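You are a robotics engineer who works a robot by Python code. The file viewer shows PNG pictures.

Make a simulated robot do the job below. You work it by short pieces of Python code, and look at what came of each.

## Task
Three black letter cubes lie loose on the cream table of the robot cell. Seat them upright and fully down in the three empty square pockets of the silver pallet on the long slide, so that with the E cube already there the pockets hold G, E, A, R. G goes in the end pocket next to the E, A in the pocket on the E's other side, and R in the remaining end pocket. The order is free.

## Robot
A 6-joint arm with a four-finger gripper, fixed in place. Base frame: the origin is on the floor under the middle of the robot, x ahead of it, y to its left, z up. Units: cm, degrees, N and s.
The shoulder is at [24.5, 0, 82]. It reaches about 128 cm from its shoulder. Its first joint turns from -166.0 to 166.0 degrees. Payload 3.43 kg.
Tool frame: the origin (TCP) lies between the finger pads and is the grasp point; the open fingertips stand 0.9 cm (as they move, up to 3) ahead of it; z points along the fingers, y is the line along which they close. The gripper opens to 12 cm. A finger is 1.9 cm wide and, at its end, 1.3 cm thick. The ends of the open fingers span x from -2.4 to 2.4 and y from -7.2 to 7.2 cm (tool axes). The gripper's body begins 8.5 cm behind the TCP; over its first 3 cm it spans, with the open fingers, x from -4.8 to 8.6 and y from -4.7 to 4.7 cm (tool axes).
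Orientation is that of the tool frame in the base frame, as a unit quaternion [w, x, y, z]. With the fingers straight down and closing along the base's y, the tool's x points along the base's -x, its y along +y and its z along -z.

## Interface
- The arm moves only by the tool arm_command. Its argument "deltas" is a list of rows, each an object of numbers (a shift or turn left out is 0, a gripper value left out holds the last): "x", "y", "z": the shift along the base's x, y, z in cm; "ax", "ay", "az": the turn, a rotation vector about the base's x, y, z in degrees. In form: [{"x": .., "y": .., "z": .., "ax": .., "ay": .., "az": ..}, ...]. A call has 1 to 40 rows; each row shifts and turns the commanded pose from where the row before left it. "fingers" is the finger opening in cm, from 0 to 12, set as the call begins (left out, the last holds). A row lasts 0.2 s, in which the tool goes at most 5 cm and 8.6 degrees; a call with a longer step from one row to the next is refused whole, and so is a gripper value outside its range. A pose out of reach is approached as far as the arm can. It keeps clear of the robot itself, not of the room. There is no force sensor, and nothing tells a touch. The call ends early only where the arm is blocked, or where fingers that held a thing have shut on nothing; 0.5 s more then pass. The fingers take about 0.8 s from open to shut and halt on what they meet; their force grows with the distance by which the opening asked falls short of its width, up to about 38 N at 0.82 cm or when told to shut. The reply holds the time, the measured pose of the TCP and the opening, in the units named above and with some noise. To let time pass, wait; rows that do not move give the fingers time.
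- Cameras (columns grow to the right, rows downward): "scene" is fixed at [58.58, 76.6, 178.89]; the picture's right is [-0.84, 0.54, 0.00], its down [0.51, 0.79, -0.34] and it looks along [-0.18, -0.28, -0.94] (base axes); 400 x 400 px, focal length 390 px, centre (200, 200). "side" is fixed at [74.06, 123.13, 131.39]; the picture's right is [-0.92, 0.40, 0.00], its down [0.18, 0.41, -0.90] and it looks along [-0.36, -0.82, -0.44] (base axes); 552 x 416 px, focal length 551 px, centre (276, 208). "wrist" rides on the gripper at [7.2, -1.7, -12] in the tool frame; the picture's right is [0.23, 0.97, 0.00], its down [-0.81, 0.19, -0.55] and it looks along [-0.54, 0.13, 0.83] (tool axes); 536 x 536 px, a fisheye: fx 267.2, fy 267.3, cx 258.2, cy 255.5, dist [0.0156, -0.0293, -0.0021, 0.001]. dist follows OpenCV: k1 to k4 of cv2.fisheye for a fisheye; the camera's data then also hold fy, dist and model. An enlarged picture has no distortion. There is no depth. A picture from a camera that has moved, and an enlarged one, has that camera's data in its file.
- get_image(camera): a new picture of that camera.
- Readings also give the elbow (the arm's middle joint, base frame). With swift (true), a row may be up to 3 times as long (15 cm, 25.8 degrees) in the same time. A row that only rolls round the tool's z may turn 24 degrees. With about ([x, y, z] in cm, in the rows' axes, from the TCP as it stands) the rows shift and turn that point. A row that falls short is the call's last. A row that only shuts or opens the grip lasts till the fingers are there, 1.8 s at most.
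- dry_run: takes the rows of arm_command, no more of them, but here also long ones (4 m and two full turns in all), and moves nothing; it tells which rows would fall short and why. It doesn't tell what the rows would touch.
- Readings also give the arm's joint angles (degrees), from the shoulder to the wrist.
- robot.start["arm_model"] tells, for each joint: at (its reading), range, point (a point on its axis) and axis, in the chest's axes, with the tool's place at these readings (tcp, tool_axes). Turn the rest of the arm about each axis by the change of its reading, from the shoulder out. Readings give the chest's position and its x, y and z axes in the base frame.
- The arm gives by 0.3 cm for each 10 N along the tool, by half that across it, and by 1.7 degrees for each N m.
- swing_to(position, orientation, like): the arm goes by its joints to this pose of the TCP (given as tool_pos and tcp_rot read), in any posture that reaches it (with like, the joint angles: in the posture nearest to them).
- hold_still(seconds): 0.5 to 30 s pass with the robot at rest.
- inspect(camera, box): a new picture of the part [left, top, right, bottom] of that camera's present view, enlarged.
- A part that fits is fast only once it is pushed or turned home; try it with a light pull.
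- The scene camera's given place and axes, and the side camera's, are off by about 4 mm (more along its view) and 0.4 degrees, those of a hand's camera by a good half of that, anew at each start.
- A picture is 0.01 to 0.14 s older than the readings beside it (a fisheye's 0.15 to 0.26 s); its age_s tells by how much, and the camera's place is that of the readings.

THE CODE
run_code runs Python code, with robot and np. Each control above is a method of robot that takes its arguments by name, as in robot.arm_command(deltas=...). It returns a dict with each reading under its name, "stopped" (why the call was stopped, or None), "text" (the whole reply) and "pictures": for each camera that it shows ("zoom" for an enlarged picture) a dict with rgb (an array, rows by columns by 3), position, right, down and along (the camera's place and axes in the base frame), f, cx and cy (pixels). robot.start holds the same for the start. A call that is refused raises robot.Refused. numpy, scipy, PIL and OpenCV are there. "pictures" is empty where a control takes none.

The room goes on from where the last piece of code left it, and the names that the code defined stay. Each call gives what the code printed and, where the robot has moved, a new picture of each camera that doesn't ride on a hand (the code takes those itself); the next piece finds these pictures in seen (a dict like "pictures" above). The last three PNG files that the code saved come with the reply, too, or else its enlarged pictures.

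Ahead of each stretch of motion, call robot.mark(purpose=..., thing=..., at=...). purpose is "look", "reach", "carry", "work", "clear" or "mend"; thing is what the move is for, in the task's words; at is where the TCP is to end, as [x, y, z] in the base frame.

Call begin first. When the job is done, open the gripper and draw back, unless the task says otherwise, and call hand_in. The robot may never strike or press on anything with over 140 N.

Request:
begin()

```text
The code runs in /workdir/runs/start0.
time_s: 0.0
tool_pos: [10.63, 53.11, 115.24]
tcp_rot: [0.0, 0.0, 1.0, 0.0]
width: 11.95
joint angles: [-106.5, 2.1, 0.0, 79.7, -0.7, 90.1, 106.5]
elbow: [23.82, 1.54, 131.91]
chest position: [25.61, -0.01, 81.64]
chest axes: [[0.9999, 0.0, -0.0132], [0.0, 1.0, -0.0001], [0.0132, 0.0001, 0.9999]]
at 0 s; pictures: scene, side
```

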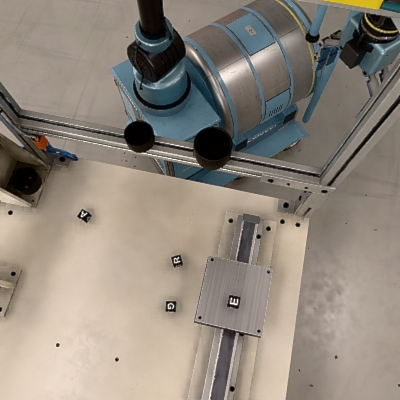

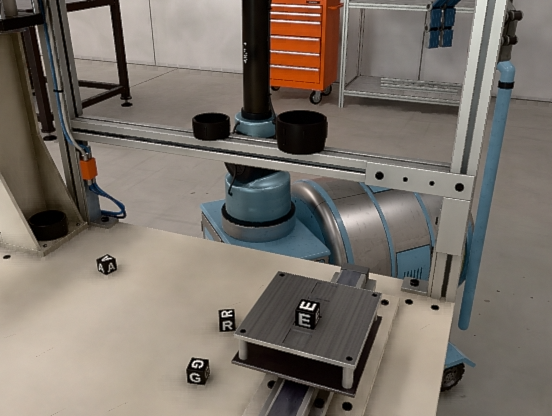

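```python
import json
from PIL import Image
print({k:v for k,v in robot.start.items() if k not in('pictures',)})
for c,p in robot.start['pictures'].items():
    print(c,{k:v for k,v in p.items() if k!='rgb'})
r1=robot.inspect(camera='scene',box=[180,240,290,350])
r2=robot.inspect(camera='side',box=[220,255,400,405])
w=robot.get_image(camera='wrist')
for r in (r1,r2,w):
    for c,p in r['pictures'].items():
        print(c,p['rgb'].shape,{k:v for k,v in p.items() if k!='rgb'})
Image.fromarray(r1['pictures']['zoom']['rgb']).save('a.png')
Image.fromarray(r2['pictures']['zoom']['rgb']).save('b.png')
Image.fromarray(w['pictures']['wrist']['rgb']).save('c.png')
```

```text
{'stopped': None, 'text': 'time_s: 0.0\ntool_pos: [10.63, 53.11, 115.24]\ntcp_rot: [0.0, 0.0, 1.0, 0.0]\nwidth: 11.95\njoint angles: [-106.5, 2.1, 0.0, 79.7, -0.7, 90.1, 106.5]\nelbow: [23.82, 1.54, 131.91]\nchest position: [25.61, -0.01, 81.64]\nchest axes: [[0.9999, 0.0, -0.0132], [0.0, 1.0, -0.0001], [0.0132, 0.0001, 0.9999]]', 'time_s': 0.0, 'tool_pos': [10.63, 53.11, 115.24], 'tcp_rot': [0.0, 0.0, 1.0, 0.0], 'width': 11.95, 'joint angles': [-106.5, 2.1, 0.0, 79.7, -0.7, 90.1, 106.5], 'elbow': [23.82, 1.54, 131.91], 'chest position': [25.61, -0.01, 81.64], 'chest axes': [[0.9999, 0.0, -0.0132], [0.0, 1.0, -0.0001], [0.0132, 0.0001, 0.9999]], 'arm_model': {'at': [-106.54, 2.08, 0.0, 79.71, -0.68, 90.14, 106.54], 'range': [[-164.0, 164.0], [-52.0, 84.0], [0.0, 0.0], [28.0, 167.0], [-164.0, 164.0], [-115.0, 115.0], [-172.0, 172.0]], 'point': [[-0.87, 0.0, -15.66], [-1.08, 0.0, 0.34], [-1.43, 0.52, 15.27], [-2.25, 1.73, 50.12], [-14.74, 43.4, 57.85], [-17.58, 52.98, 57.81], [-17.42, 52.99, 51.31]], 'axis': [[0.0132, 0.0001, -0.9999], [0.0, 0.0, 0.0], [0.0, 0.0, 0.0], [0.0, 0.0, 0.0], [-0.2847, 0.9586, -0.0037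], [-0.9583, -0.2847, -0.0245], [0.0252, 0.0012, -0.9997]], 'slides': [False, False, False, False, False, False, False], 'tcp': [-16.97, 53.01, 33.52], 'tool_axes': [[-0.9997, 0.0, -0.0252], [0.0, 1.0, 0.0012], [0.0252, 0.0012, -0.9997]]}}
scene {'position': array([ 58.58,  76.6 , 178.89]), 'right': array([-0.8413,  0.5406,  0.    ]), 'down': array([ 0.5091,  0.7924, -0.336 ]), 'along': array([-0.1816, -0.2827, -0.9418]), 'f': 390.2, 'cx': 200.0, 'cy': 200.0, 'age_s': 0.019}
wrist {'position': array([  3.36,  51.21, 127.27]), 'right': array([-0.2287,  0.9735,  0.0012]), 'down': array([0.8118, 0.19  , 0.5523]), 'along': array([ 0.5374,  0.1273, -0.8337]), 'f': 267.2, 'cx': 258.2, 'cy': 255.5, 'fy': 267.3, 'dist': array([ 0.0156, -0.0293, -0.0021,  0.001 ]), 'model': 'fisheye', 'age_s': 0.201}
side {'position': array([ 74.06, 123.13, 131.39]), 'right': array([-0.9182,  0.3962,  0.    ]), 'down': array([ 0.1754,  0.4064, -0.8967]), 'along': array([-0.3552, -0.8233, -0.4427]), 'f': 551.2, 'cx': 276.0, 'cy': 208.0, 'age_s': 0.042}
zoom (400, 400, 3) {'position': array([ 58.58,  76.6 , 178.89]), 'right': array([-0.8413,  0.5406,  0.    ]), 'down': array([ 0.5091,  0.7924, -0.336 ]), 'along': array([-0.1816, -0.2827, -0.9418]), 'f': 1419.0, 'cx': 72.7, 'cy': -145.5, 'age_s': 0.019}
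zoom (416, 552, 3) {'position': array([ 74.06, 123.13, 131.39]), 'right': array([-0.9182,  0.3962,  0.    ]), 'down': array([ 0.1754,  0.4064, -0.8967]), 'along': array([-0.3552, -0.8233, -0.4427]), 'f': 1528.7, 'cx': 181.7, 'cy': -130.3, 'age_s': 0.042}
wrist (536, 536, 3) {'position': array([  3.36,  51.21, 127.27]), 'right': array([-0.2287,  0.9735,  0.0012]), 'down': array([0.8118, 0.19  , 0.5523]), 'along': array([ 0.5374,  0.1273, -0.8337]), 'f': 267.2, 'cx': 258.2, 'cy': 255.5, 'fy': 267.3, 'dist': array([ 0.0156, -0.0293, -0.0021,  0.001 ]), 'model': 'fisheye', 'age_s': 0.201}
at 0 s; pictures: a.png, b.png, c.png
```

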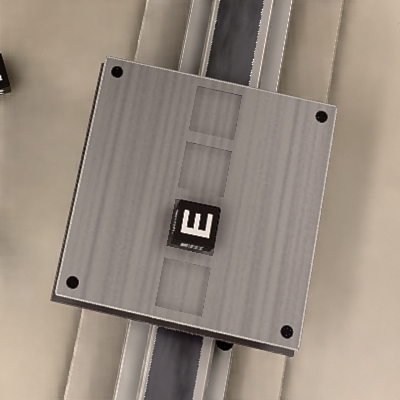

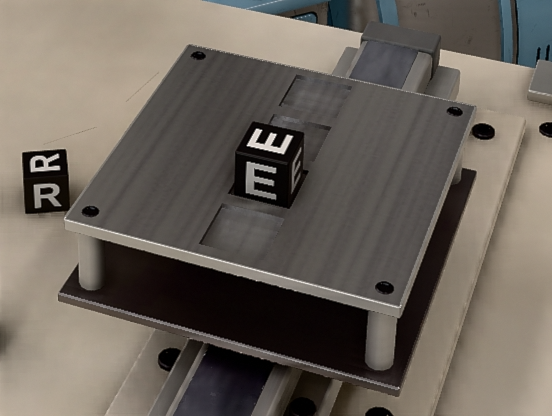

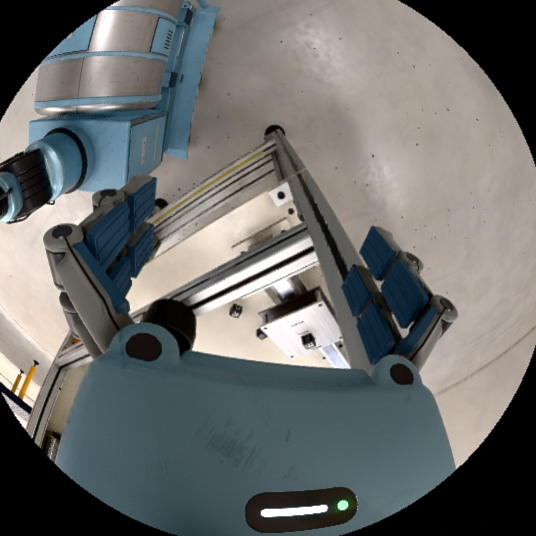

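```python
import cv2
def pic(r):
    return list(r['pictures'].values())[0]
def ray(p,u,v):
    if p.get('model')=='fisheye':
        K=np.array([[p['f'],0,p['cx']],[0,p['fy'],p['cy']],[0,0,1]])
        xd=(u-p['cx'])/p['f']; yd=(v-p['cy'])/p['fy']
        td=np.hypot(xd,yd); t=td; k=p['dist']
        for i in range(30):
            t=td/(1+k[0]*t**2+k[1]*t**4+k[2]*t**6+k[3]*t**8)
        s=np.sin(t)/max(td,1e-9)
        d=xd*s*p['right']+yd*s*p['down']+np.cos(t)*p['along']
    else:
        d=(u-p['cx'])/p['f']*p['right']+(v-p['cy'])/p['f']*p['down']+p['along']
    return np.array(p['position'],float),d/np.linalg.norm(d)
def proj(p,X):
    d=np.array(X,float)-p['position']
    x,y,z=d@p['right'],d@p['down'],d@p['along']
    if p.get('model')=='fisheye':
        r=np.hypot(x,y);t=np.arctan2(r,z);k=p['dist']
        td=t*(1+k[0]*t**2+k[1]*t**4+k[2]*t**6+k[3]*t**8)
        return np.stack([p['cx']+p['f']*td*x/r,p['cy']+p['fy']*td*y/r],-1)
    return np.stack([p['cx']+p['f']*x/z,p['cy']+p['f']*y/z],-1)
def onz(p,u,v,z):
    o,d=ray(p,u,v); return o+d*(z-o[2])/d[2]
def tri(*obs):
    A=np.zeros((3,3));b=np.zeros(3);rs=[]
    for p,u,v in obs:
        o,d=ray(p,u,v);M=np.eye(3)-np.outer(d,d);A+=M;b+=M@o;rs.append((o,M))
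    X=np.linalg.solve(A,b)
    return X.round(2),[round(float(np.linalg.norm(M@(X-o))),2) for o,M in rs]
def save(p,n,s=1):
    im=Image.fromarray(p['rgb'] if isinstance(p,dict) else p)
    if s!=1: im=im.resize((int(im.width*s),int(im.height*s)),Image.BICUBIC)
    im.save(n)
sc0=robot.start['pictures']['scene'];sd0=robot.start['pictures']['side'];w0=pic(w)
zs=pic(r1);zd=pic(r2)
for a,b in [((117,71.5),(198,55.5)),((321.5,117),(454.5,111.5)),((72.5,282.5),(90,211.5)),((287,331.5),(384,288)),((197,222),(270,139))]:
    print(tri((zs,*a),(zd,*b)))
for a,b in [((84,214),(106,259)),((177,260),(226,313)),((171,306),(198,364)),((139,133),(211,118)),((213,143),(302,117))]:
    print(tri((sc0,*a),(sd0,*b)))
save(sc0,'a.png',2.5);save(sd0,'b.png',2);save(w0,'c.png',2)
```

```text
(array([47.03, 63.32, 88.46]), [0.3, 0.3])
(array([37.72, 72.74, 88.53]), [0.31, 0.31])
(array([56.4 , 72.72, 88.45]), [0.25, 0.25])
(array([47.05, 82.07, 88.48]), [0.28, 0.28])
(array([48.26, 73.91, 90.76]), [0.28, 0.28])
(array([68.09, 33.12, 79.17]), [0.44, 0.44])
(array([53.57, 57.23, 79.58]), [0.37, 0.37])
(array([60.69, 66.16, 79.4 ]), [0.27, 0.27])
(array([ 47.16,  33.22, 102.9 ]), [0.42, 0.42])
(array([ 35.37,  44.98, 104.97]), [0.33, 0.33])
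at 0 s; pictures: a.png, b.png, c.png
```

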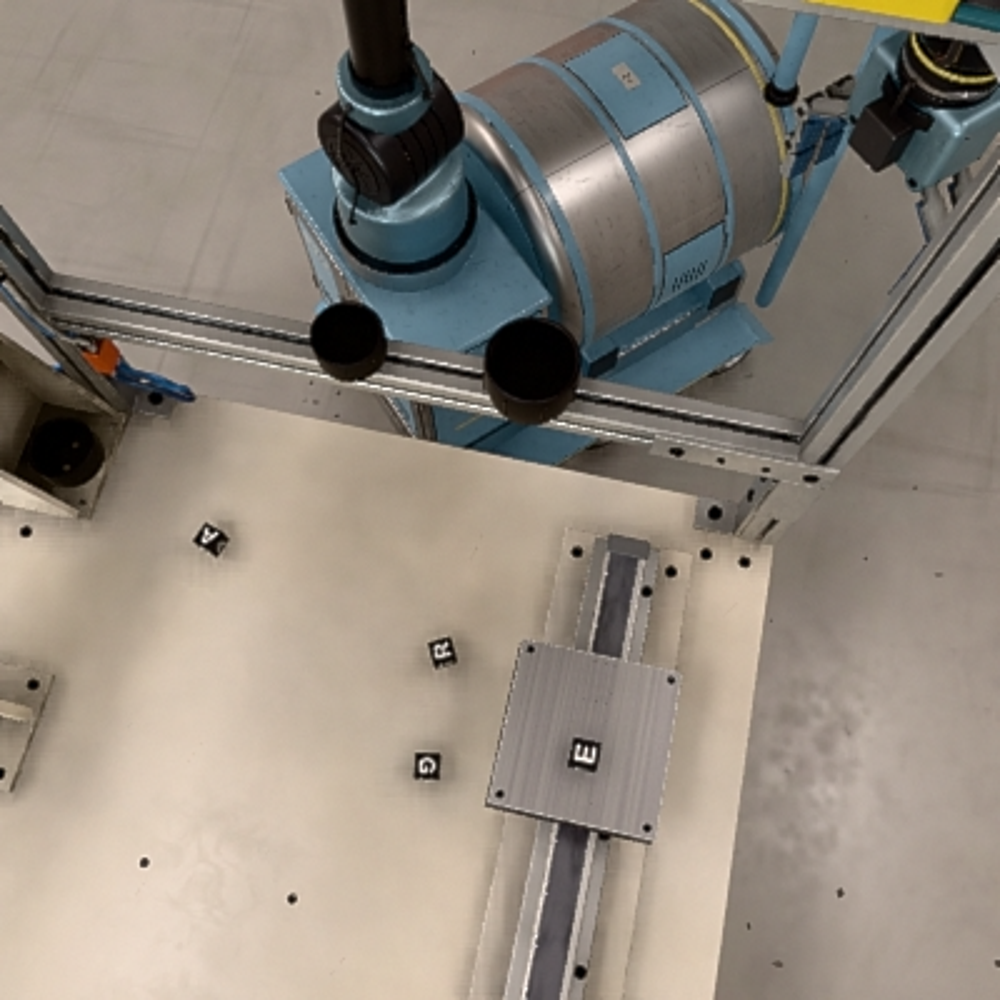

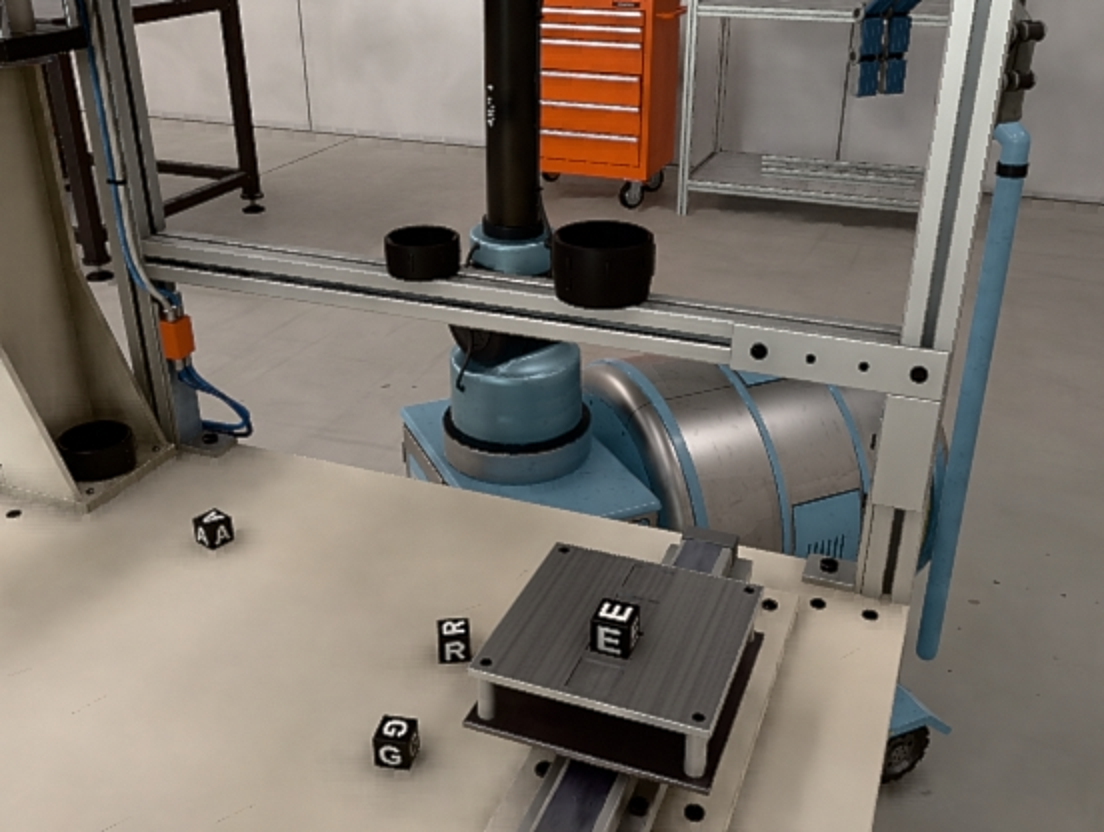

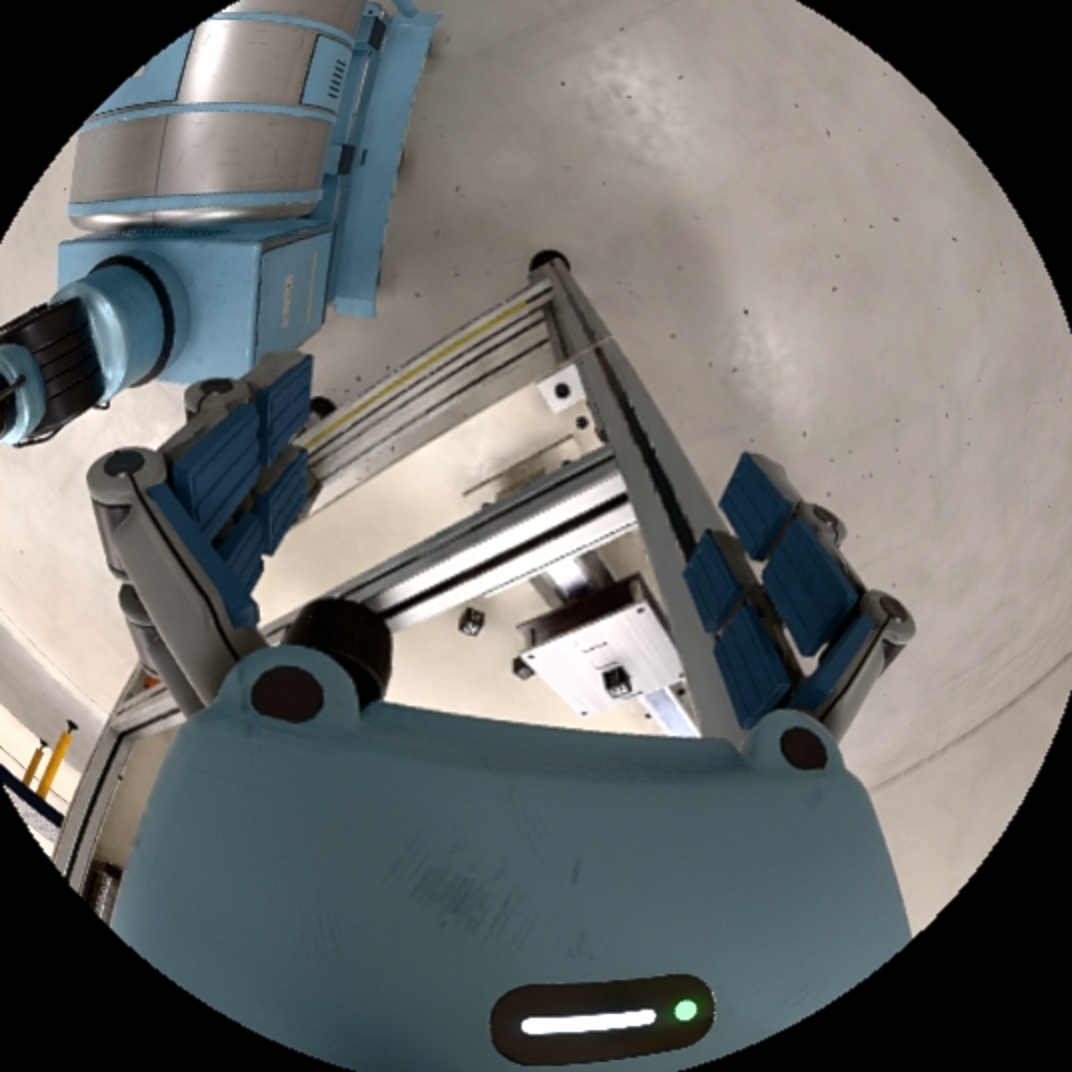

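```python
S=np.sqrt(.5)
def uv(X): return np.array([(X[0]+X[1])*S,(X[1]-X[0])*S,X[2]]).round(2)
def xy(u,v,z): return np.array([(u-v)*S,(u+v)*S,z])
def onu(p,a,b,U):
    o,d=ray(p,a,b);n=np.array([S,S,0]);return o+d*(U-o@n)/(d@n)
for a,b in [((676,451),(759,351)),((811,478),(919,374)),((714,512),(828,565)),((156,398),(209,438)),((744,562),(869,615)),((706,553),(818,603)),((25,531),(13,513))]:
    X,e=tri((sc0,a[0]/2.5,a[1]/2.5),(sd0,b[0]/2,b[1]/2));print(X,uv(X),e)
for U in (54.5,57,59):
    print('top beam',uv(onu(sc0,310,0,U)),uv(onu(sc0,399,17,U)))
    print('post',uv(onu(sd0,905/2,320/2,U)),uv(onu(sd0,952/2,0,U)),uv(onu(sd0,165/2,230/2,U)))
ims=[]
for cam,c in [('scene',(84,215)),('scene',(177,261)),('scene',(171,306))]:
    ims.append(pic(robot.inspect(camera=cam,box=[c[0]-25,c[1]-25,c[0]+25,c[1]+25])))
ims2=[]
for cam,c in [('side',(106,264)),('side',(226,320)),('side',(198,371))]:
    ims2.append(pic(robot.inspect(camera=cam,box=[c[0]-36,c[1]-27,c[0]+36,c[1]+27])))
save(np.hstack([i['rgb'] for i in ims]),'a.png');save(np.hstack([i['rgb'] for i in ims2]),'b.png')
save(pic(robot.inspect(camera='scene',box=[270,0,400,130])),'c.png',2)
print([(i['f'],i['cx'],i['cy']) for i in ims+ims2])
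```

```text
[27.46 56.76 97.9 ] [59.55 20.72 97.9 ] [0.34, 0.34]
[18.97 65.3  97.96] [59.59 32.76 97.96] [0.37, 0.37]
[20.59 59.97 78.1 ] [56.96 27.85 78.1 ] [0.39, 0.39]
[65.94 14.6  78.01] [ 56.95 -36.3   78.01] [0.49, 0.49]
[20.93 66.15 77.14] [61.57 31.98 77.14] [0.38, 0.38]
[23.77 63.13 77.13] [61.45 27.83 77.13] [0.37, 0.37]
[85.11 20.76 76.87] [ 74.86 -45.5   76.87] [0.36, 0.36]
top beam [ 54.5   17.58 142.12] [ 54.5   28.49 141.78]
post [ 54.5   30.6  100.02] [ 54.5   30.51 123.5 ] [ 54.5  -40.53  99.38]
top beam [ 57.    17.29 144.36] [ 57.    27.54 144.04]
post [ 57.    30.72 100.95] [ 57.    30.63 123.73] [ 57.   -38.32 100.32]
top beam [ 59.    17.05 146.15] [ 59.    26.77 145.85]
post [ 59.    30.82 101.69] [ 59.    30.73 123.91] [ 59.   -36.55 101.07]
[(3121.7, 1128.0, 80.0), (3121.7, 384.0, -288.0), (3121.7, 432.0, -648.0), (4226.0, 1579.3, -221.3), (4226.0, 659.3, -650.7), (4226.0, 874.0, -1041.7)]
at 0 s; pictures: a.png, b.png, c.png
```

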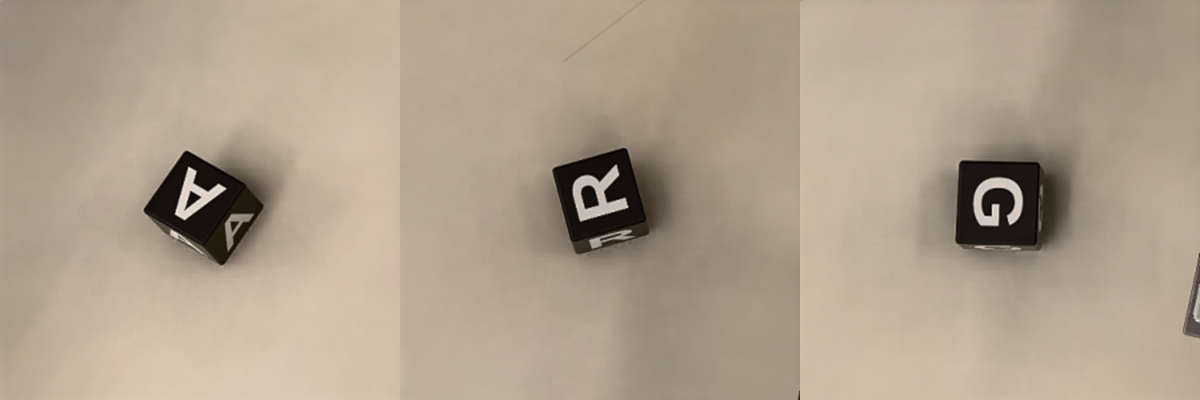

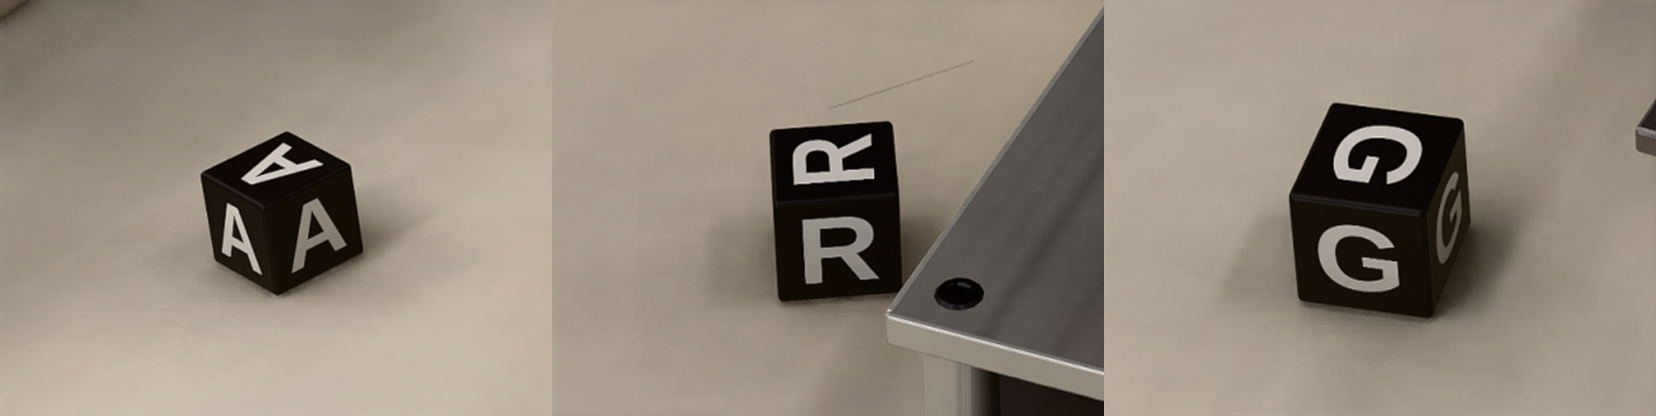

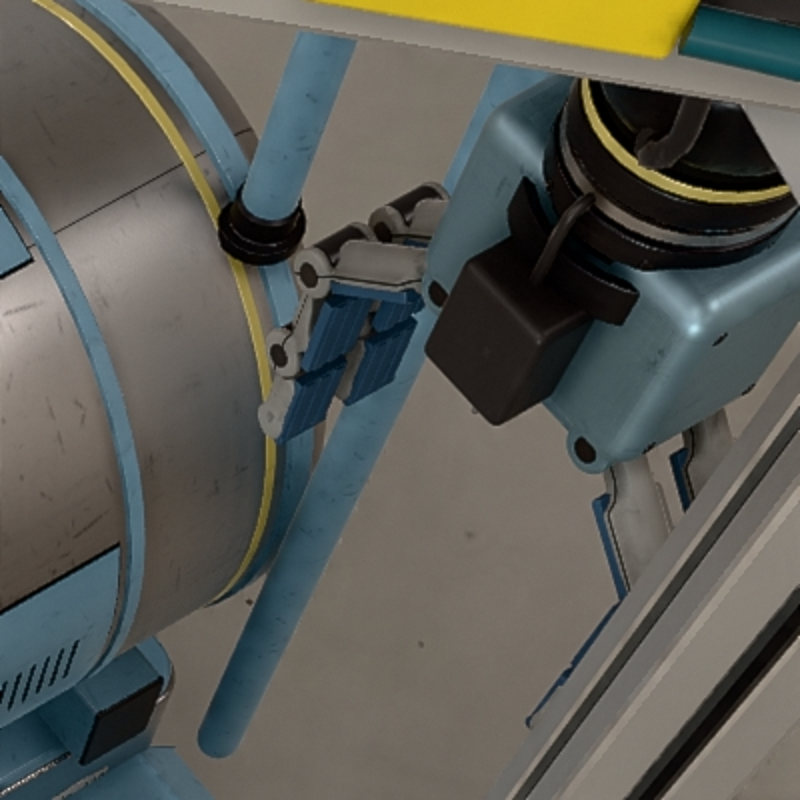

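```python
def zoom(cam,c,h,asp=1.0):
    return pic(robot.inspect(camera=cam,box=[float(c[0]-h*asp),float(c[1]-h),float(c[0]+h*asp),float(c[1]+h)]))
for U in (60,70,80,90): print(uv(onu(sd0,43,20,U)), uv(onu(sd0,22,35,U)),uv(onu(sd0,96,170,U)))
P_sc=zoom('scene',(235,295),36)
P_sd=zoom('side',(309,314),38,552/416)
P_w0=zoom('wrist',(300,325),45)
save(P_sc,'a.png',2.5);save(P_sd,'b.png',2);save(P_w0,'c.png',2)
print({k:v for k,v in P_w0.items() if k!='rgb'})
```

```text
[ 60.   -41.04 118.09] [ 60.   -46.56 115.22] [ 60.   -34.51  90.57]
[ 70.   -31.51 119.77] [ 70.   -36.33 117.26] [ 70.   -25.8   95.71]
[ 80.   -21.97 121.44] [ 80.   -26.1  119.29] [ 80.   -17.09 100.85]
[ 90.   -12.44 123.12] [ 90.   -15.87 121.33] [ 90.    -8.37 105.99]
{'position': array([  3.36,  51.21, 127.27]), 'right': array([-0.2287,  0.9735,  0.0012]), 'down': array([0.8118, 0.19  , 0.5523]), 'along': array([ 0.5374,  0.1273, -0.8337]), 'f': 1404.1, 'cx': 24.6, 'cy': -129.2, 'age_s': 0.201}
at 0 s; pictures: a.png, b.png, c.png
```

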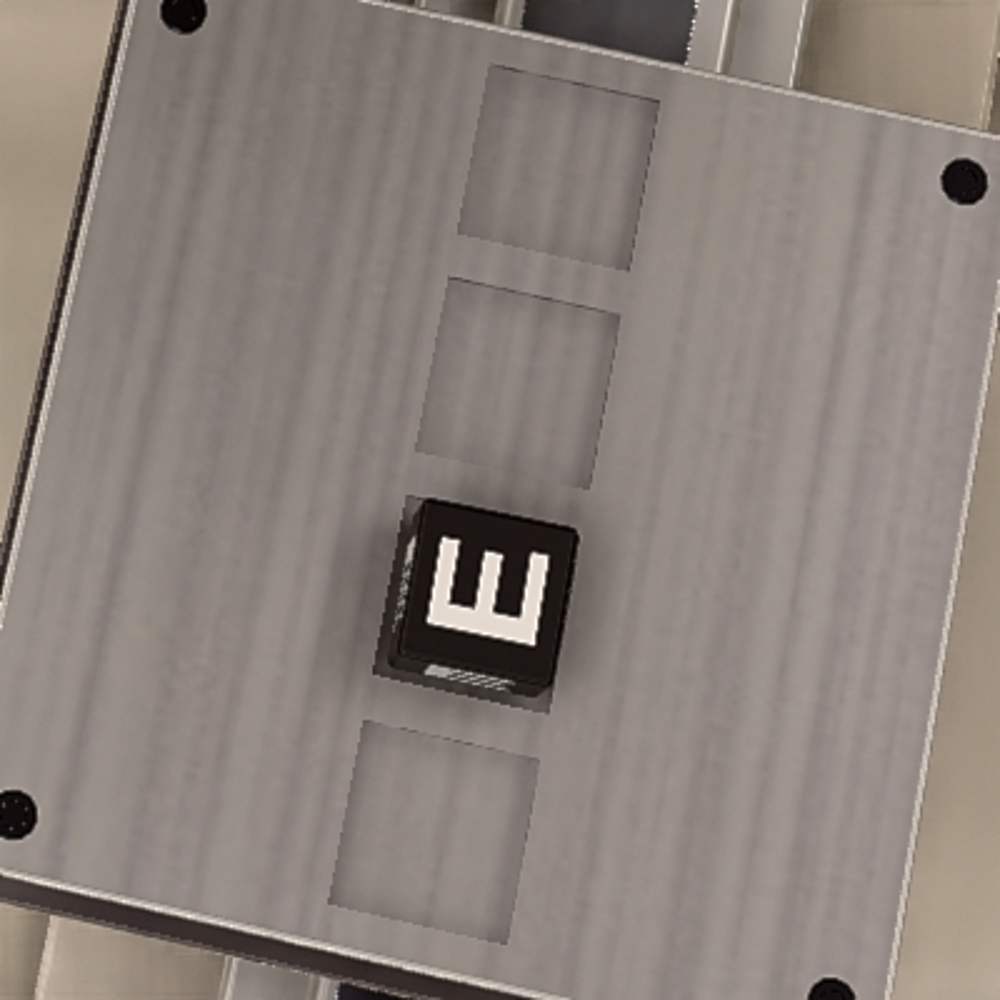

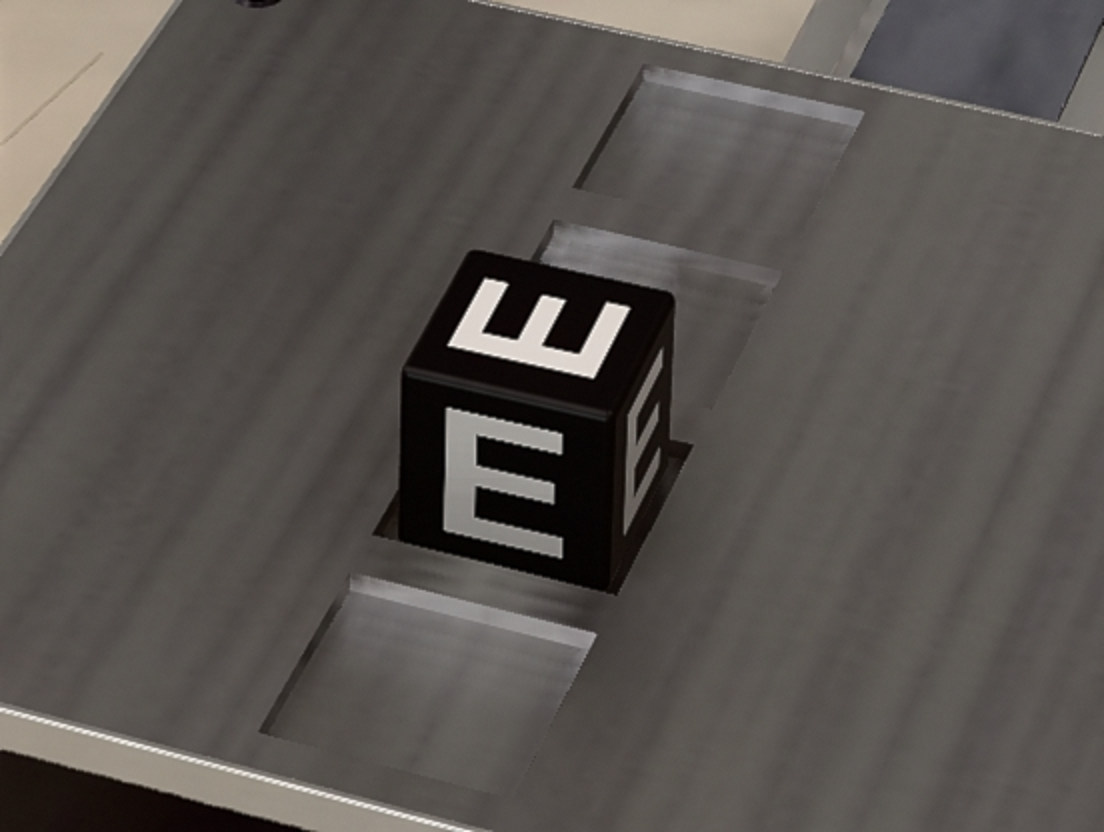

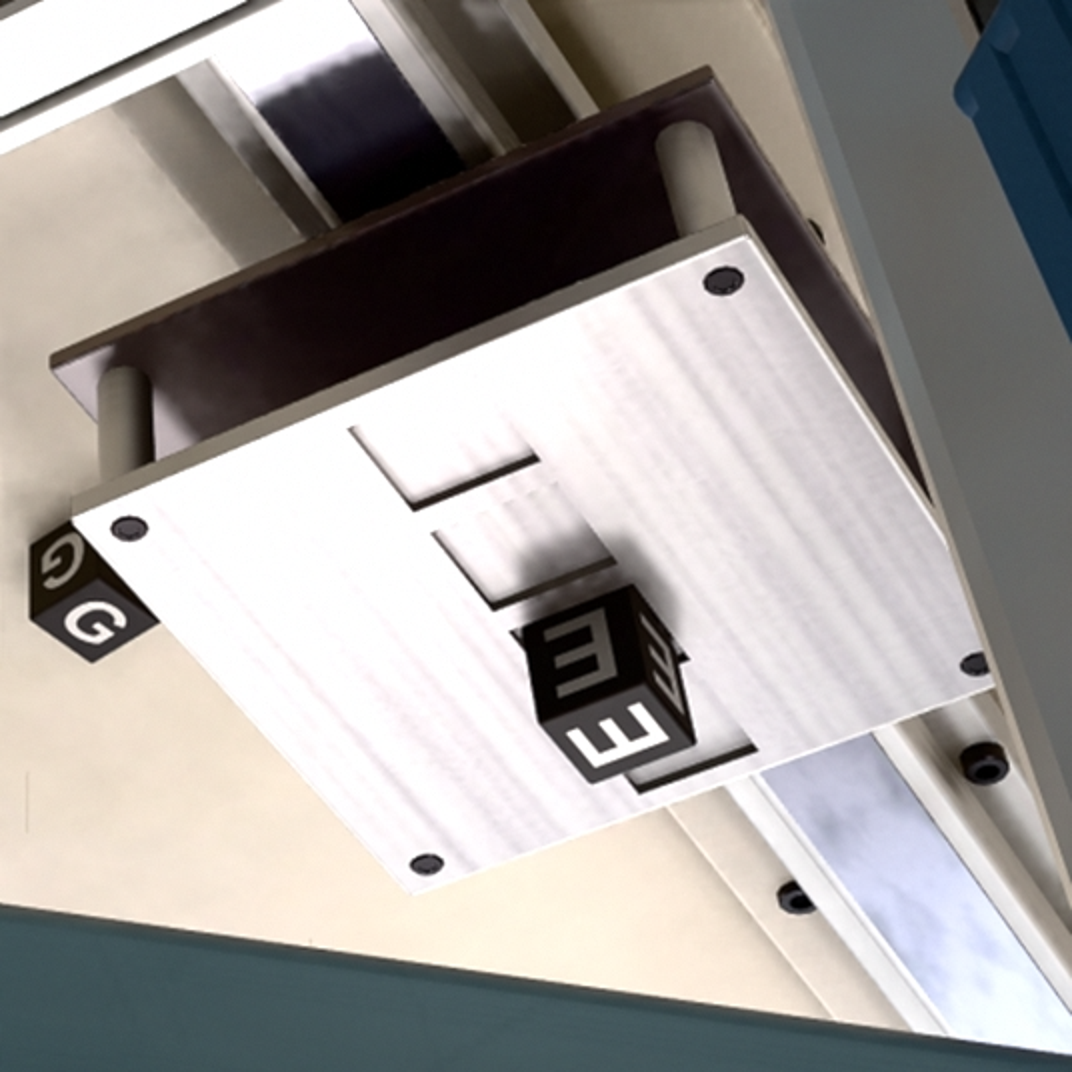

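```python
OBS=[] # (name, cam, pic, u, v)
def add(p,cam,s,d,off=(0,0)):
    for n,(a,b) in d.items(): OBS.append((n,cam,p,(a-off[0])/s,(b-off[1])/s))
# pocket corners: a=(-u,-v) b=(-u,+v) c=(+u,+v) d=(+u,-v)
add(P_sc,'scene',2.5,dict(pRa=(490,64),pRb=(660,101),pRc=(630,271),pRd=(458,235),pAa=(449,277),pAb=(621,315),pAc=(589,490),pAd=(415,451),pEa=(407,495),pEd=(373,674),pEc=(549,714),pGa=(364,719),pGb=(540,759),pGc=(507,944),pGd=(328,903),s1=(183,11),s2=(964,181),s4=(12,814),
  E1=(441,536),E2=(549,554),E3=(534,646),E4=(426,627)))
add(P_sd,'side',2,dict(pRa=(645,65),pRb=(865,112),pRd=(573,187),pAa=(554,220),pAb=(783,271),pEb=(694,445),pEc=(616,595),pEd=(372,534),pGa=(351,574),pGb=(597,634),pGd=(259,731),E1=(485,278),E2=(631,306),E3=(596,379),E4=(447,346)))
add(P_w0,'wrist',2,dict(s1=(128,528),s2=(723,281),s3=(975,664),s4=(427,863),pRa=(347,428),pRd=(414,512),pRc=(542,460),pAa=(430,533),pAd=(493,611),pAc=(617,563),pGd=(639,794),pGc=(759,750),E1=(566,736),E2=(640,701),E3=(669,738),E4=(594,769)))
add(zs,'scene',1,dict(s3=(287,331.5)))
add(zd,'side',1,dict(s1=(198,55.5),s2=(454.5,111.5),s4=(90,211.5),s3=(384,288)))
add(ims[0],'scene',1,dict(A1=(186,150),A2=(246,184),A3=(204,247),A4=(143,210)))
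add(ims[1],'scene',1,dict(R1=(552,167),R2=(627,147),R3=(646,220),R4=(570,241)),(400,0))
add(ims[2],'scene',1,dict(G1=(958,160),G2=(1040,162),G3=(1038,246),G4=(955,244)),(800,0))
add(ims2[0],'side',1,dict(A1=(287,130),A2=(351,164),A3=(268,207),A4=(200,172)))
add(ims2[1],'side',1,dict(R1=(769,129),R2=(892,120),R3=(899,192),R4=(774,201)),(552,0))
add(ims2[2],'side',1,dict(G1=(1332,101),G2=(1465,118),G3=(1425,212),G4=(1288,194)),(1104,0))
add(P_w0,'wrist',2,dict(G1=(29,618),G2=(95,578),G3=(159,622),G4=(93,662)))
for n in sorted({o[0] for o in OBS}):
    ob=[(o[2],o[3],o[4]) for o in OBS if o[0]==n]
    if len(ob)>1:
        X,e=tri(*ob);print(n,uv(X),e)
q1=zoom('side',(100,130),130,100/130); save(q1,'a.png',2)
q2=zoom('wrist',(60,410),60); save(q2,'b.png',2)
q3=zoom('scene',(70,180),70);save(q3,'c.png',2)
print(uv(onz(sd0,44,256,77)),uv(onz(sd0,88,226,77)))
```

```text
A1 [ 70.24 -25.51  79.34] [0.35, 0.35]
A2 [ 70.95 -23.16  79.33] [0.34, 0.34]
A3 [ 73.33 -23.79  79.38] [0.28, 0.28]
A4 [ 72.56 -26.24  79.32] [0.34, 0.34]
E1 [85.72 17.23 90.57] [0.3, 0.25, 0.08]
E2 [85.6  18.95 90.53] [0.3, 0.27, 0.09]
E3 [87.03 18.98 90.51] [0.31, 0.25, 0.11]
E4 [87.1  17.25 90.53] [0.31, 0.24, 0.12]
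G1 [88.69  2.28 79.16] [0.24, 0.26, 0.07]
G2 [88.2   4.7  79.21] [0.32, 0.23, 0.13]
G3 [90.61  5.2  79.2 ] [0.35, 0.25, 0.16]
G4 [91.11  2.78 79.16] [0.26, 0.27, 0.1]
R1 [77.82  0.93 79.38] [0.31, 0.31]
R2 [76.67  3.13 79.42] [0.31, 0.31]
R3 [78.84  4.3  79.49] [0.29, 0.29]
R4 [80.01  2.1  79.48] [0.26, 0.26]
pAa [81.31 16.68 88.29] [0.32, 0.29, 0.08]
pAb [81.45 19.61 88.49] [0.29, 0.29]
pAc [84.15 19.7  88.27] [0.19, 0.19]
pAd [84.13 16.81 88.26] [0.17, 0.17]
pEc [87.94 19.61 88.47] [0.27, 0.27]
pEd [87.94 16.73 88.47] [0.27, 0.27]
pGa [88.64 16.73 88.44] [0.26, 0.26]
pGb [88.65 19.61 88.46] [0.26, 0.26]
pGc [91.37 19.69 88.23] [0.19, 0.19]
pGd [91.41 16.67 88.26] [0.29, 0.24, 0.1]
pRa [77.7  16.69 88.28] [0.32, 0.3, 0.08]
pRb [77.83 19.61 88.48] [0.3, 0.3]
pRc [80.51 19.74 88.3 ] [0.18, 0.18]
pRd [80.6  16.69 88.29] [0.33, 0.3, 0.09]
s1 [77.92 11.48 88.29] [0.32, 0.08, 0.31]
s2 [77.92 24.73 88.31] [0.35, 0.09, 0.31]
s3 [91.17 24.71 88.26] [0.14, 0.36, 0.25]
s4 [91.17 11.47 88.23] [0.27, 0.09, 0.26]
[ 72.37 -39.24  77.  ] [ 59.46 -39.36  77.  ]
at 0 s; pictures: a.png, b.png, c.png
```

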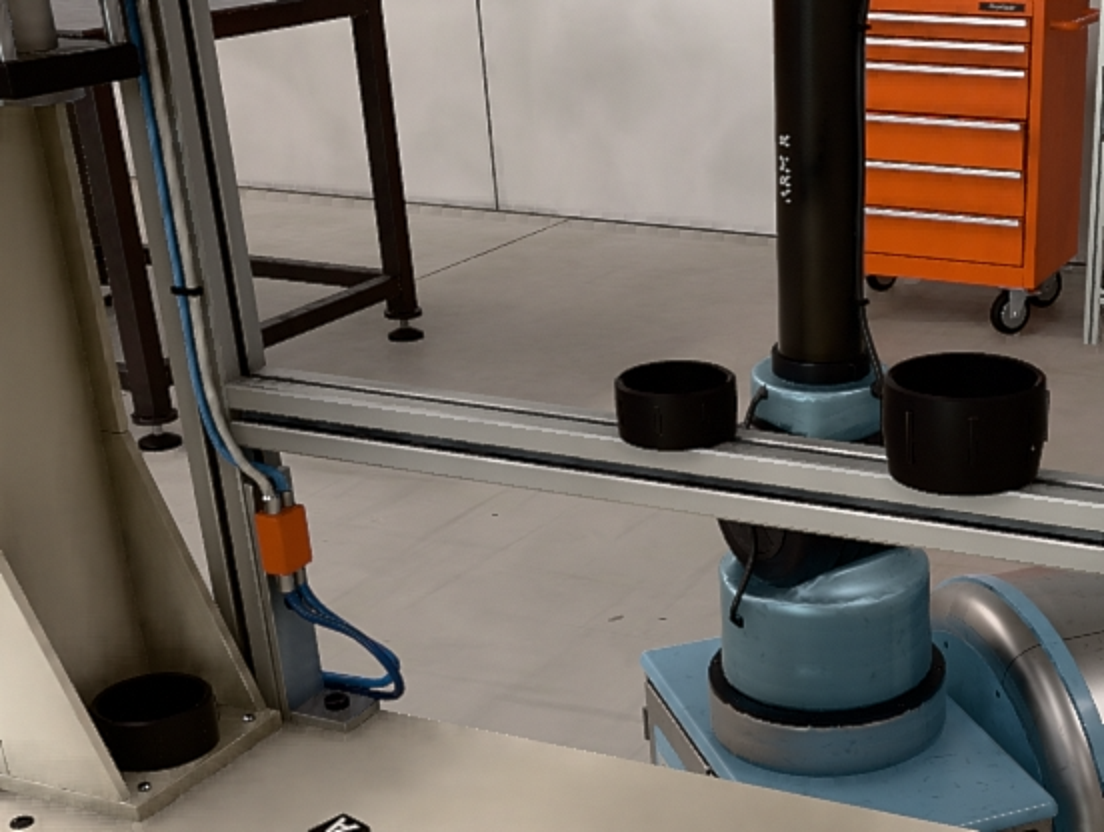

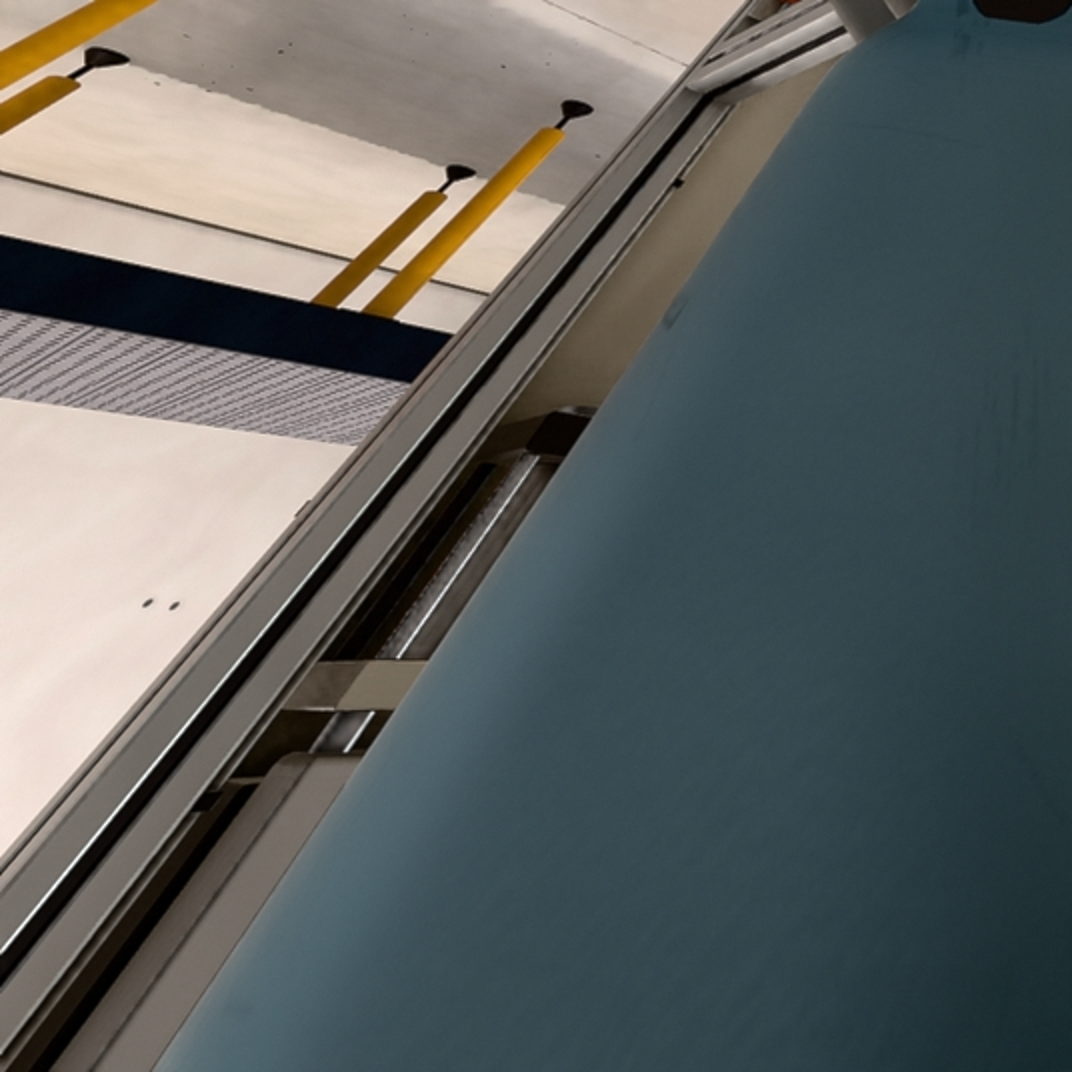

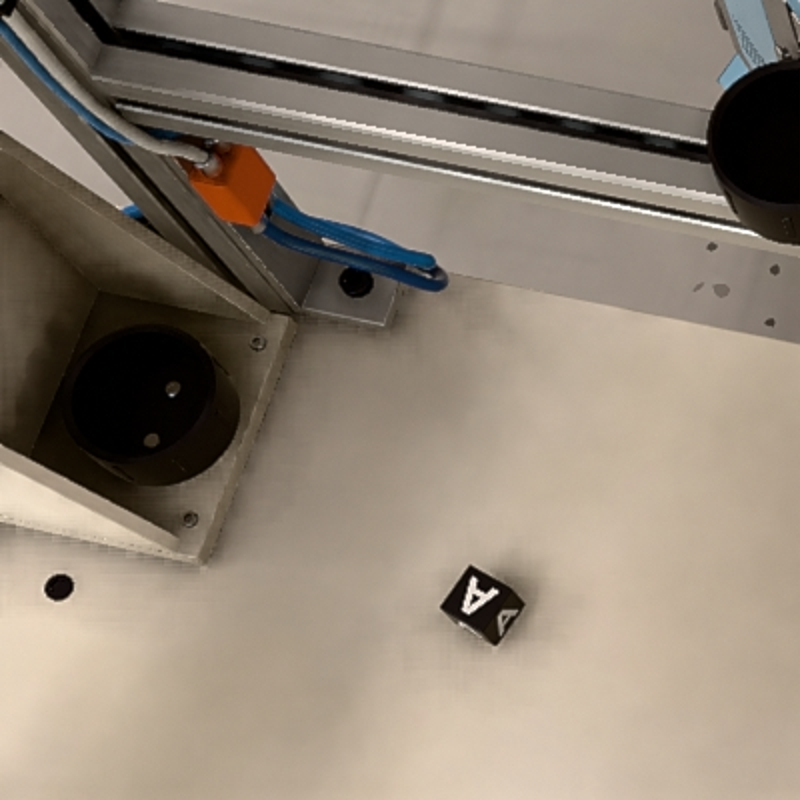

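```python
from scipy.spatial.transform import Rotation as Rot
from scipy.interpolate import PchipInterpolator
X,e=tri((q1,70,37.5),(q2,274,206));print('fixture',uv(X),e)
cmd=np.array([*uv(robot.start['tool_pos']),0.0])  # u,v,z,yaw
def plan(wps,vmax=4.2,wmax=8.0,start=None,nmin=3):
    W=np.array([cmd if start is None else start]+[list(w) for w in wps],float)
    d=np.diff(W,axis=0);L=np.maximum(np.linalg.norm(d[:,:3],axis=1)/vmax,abs(d[:,3])/wmax)
    s=np.r_[0,np.cumsum(L)];f=PchipInterpolator(s,W)
    ss=np.linspace(0,s[-1],2000);Q=f(ss);d=np.diff(Q,axis=0)
    c=np.r_[0,np.cumsum(np.maximum(np.linalg.norm(d[:,:3],axis=1)/vmax,abs(d[:,3])/wmax))]
    n=nmin
    while True:
        i=np.arange(n);wt=np.minimum(1,np.minimum((i+.7)/2.2,(n-i-.5)/2.7))
        if wt.sum()>=c[-1]:break
        n+=1
    t=np.r_[0,np.cumsum(wt)]/wt.sum()*c[-1]
    Q=f(np.interp(t,c,ss))
    rows=[]
    for a,b in zip(Q[:-1],Q[1:]):
        dd=xy(*(b-a)[:3]);rows.append(dict(x=float(dd[0]),y=float(dd[1]),z=float(dd[2]),az=float(b[3]-a[3])))
    return rows,Q
def Rtool(r):
    q=r['tcp_rot'];return Rot.from_quat([q[1],q[2],q[3],q[0]]).as_matrix()
def show(r):
    R=Rtool(r);print('stopped',r['stopped'],'t',r['time_s'],'uvz',uv(r['tool_pos']),'yaw',round(np.degrees(np.arctan2(-R[0,1],R[1,1])),2),'zaxis',R[:,2].round(4),'w',r['width'],'J',r['joint angles'],'cmd',cmd.round(2))
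def go(wps,fingers=None,**k):
    global cmd,last
    rows,Q=plan(wps,**k)
    last=robot.arm_command(deltas=rows,**({} if fingers is None else dict(fingers=fingers)))
    cmd=Q[-1].copy();show(last);return last
def forearm_z(q,U):
    su,sv=17.32,-17.32;r=np.hypot(q[0]-su,q[1]-sv);h=q[2]+24.3-82
    d=np.hypot(r,h);L1=50;L2=np.hypot(53.5,7.7)
    a=np.arctan2(h,r)+np.arccos((L1**2+d*d-L2**2)/(2*L1*d));el=np.array([np.cos(a),np.sin(a)])*L1
    b=np.arctan2(h-el[1],r-el[0])-np.arctan2(7.7,53.5)
    rr=min(r,r*(U-su)/(q[0]-su));return round(82+h-(r-rr)*np.tan(b),1)
wpA=[(47,14,111.5,28),(54,-3,109.3,62),(63,-16,107.5,92),(70.3,-23.3,101.5,112),(71.8,-24.7,89,118.7)]
rows,Q=plan(wpA)
for q in Q: print(q.round(1),forearm_z(q,54.5),forearm_z(q,59.5))
for q in [(71.8,-24.7,80),(78.3,2.6,80),(89.7,3.8,80),(79,18,91),(90,18,100),(85,10,102)]: print(q,forearm_z(q,54.5),forearm_z(q,59.5))
print(robot.dry_run(deltas=rows)['text'])
```

```text
fixture [ 61.47 -39.61 117.68] [0.09, 0.09]
[ 45.1  30.  115.2   0. ] 139.5 139.5
[ 45.1  28.8 114.9   2. ] 139.2 139.2
[ 45.2  25.8 114.1   7.1] 138.4 138.4
[ 45.7  21.9 113.1  13.8] 137.4 137.4
[ 46.3  17.9 112.2  20.8] 136.5 136.5
[ 47.   14.  111.5  28. ] 135.8 135.8
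[ 48.   10.1 110.9  35.3] 135.2 135.2
[ 49.4   6.3 110.4  42.7] 134.7 134.7
[ 51.1   2.7 110.   50.1] 134.3 134.3
[ 52.9  -0.9 109.6  57.6] 133.9 133.9
[ 54.8  -4.5 109.1  65.2] 133.4 133.4
[ 56.9  -7.9 108.8  72.8] 133.3 133.1
[ 59.2 -11.2 108.4  80.4] 133.2 132.7
[ 61.7 -14.4 107.9  88.1] 133.1 132.4
[ 64.3 -17.4 107.   95.7] 132.7 132.0
[ 66.9 -20.1 105.4 102.6] 132.0 131.1
[ 69.4 -22.4 103.2 109.1] 130.9 129.8
[ 70.8 -23.7  99.7 113.9] 128.9 127.4
[ 71.4 -24.3  95.7 116.9] 126.6 124.6
[ 71.7 -24.6  92.  118.3] 124.4 122.0
[ 71.8 -24.7  89.8 118.7] 123.1 120.5
[ 71.8 -24.7  89.  118.7] 122.7 120.0
(71.8, -24.7, 80) 118.0 114.1
(78.3, 2.6, 80) 122.3 118.5
(89.7, 3.8, 80) 126.1 123.0
(79, 18, 91) 126.8 124.5
(90, 18, 100) 129.9 129.1
(85, 10, 102) 132.3 131.3
every row is in reach
at 0 s; pictures: scene, side
```

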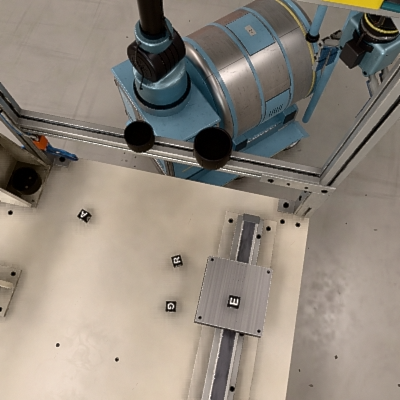

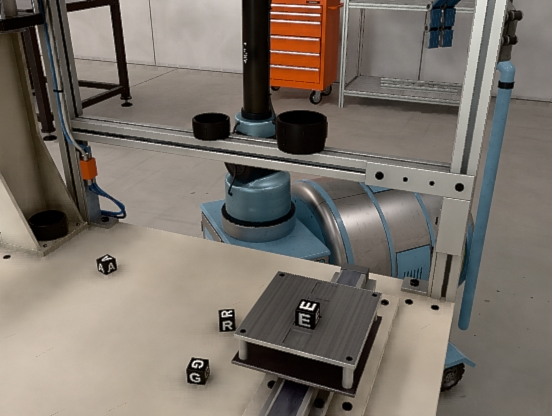

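```python
wpA=[(46.5,14,112.3,28),(53.5,-3,110.2,62),(63,-16,108,92),(70.3,-23.3,101.5,112),(71.8,-24.7,87,118.7)]
robot.mark(purpose='reach',thing='A cube',at=xy(71.8,-24.7,80.3).tolist())
r=go(wpA,fingers=5.0)
w1=pic(robot.get_image(camera='wrist'));save(w1,'a.png',2);st1=r
```

```text
stopped None t 5.2 uvz [ 71.67 -24.62  86.99] yaw 118.56 zaxis [-4.5e-03  3.0e-04 -1.0e+00] w 5.05 J [-38.2, 4.6, 0.0, 116.1, -0.3, 89.6, -80.2] cmd [ 71.8 -24.7  87.  118.7]
at 5 s; pictures: scene, side, a.png
```

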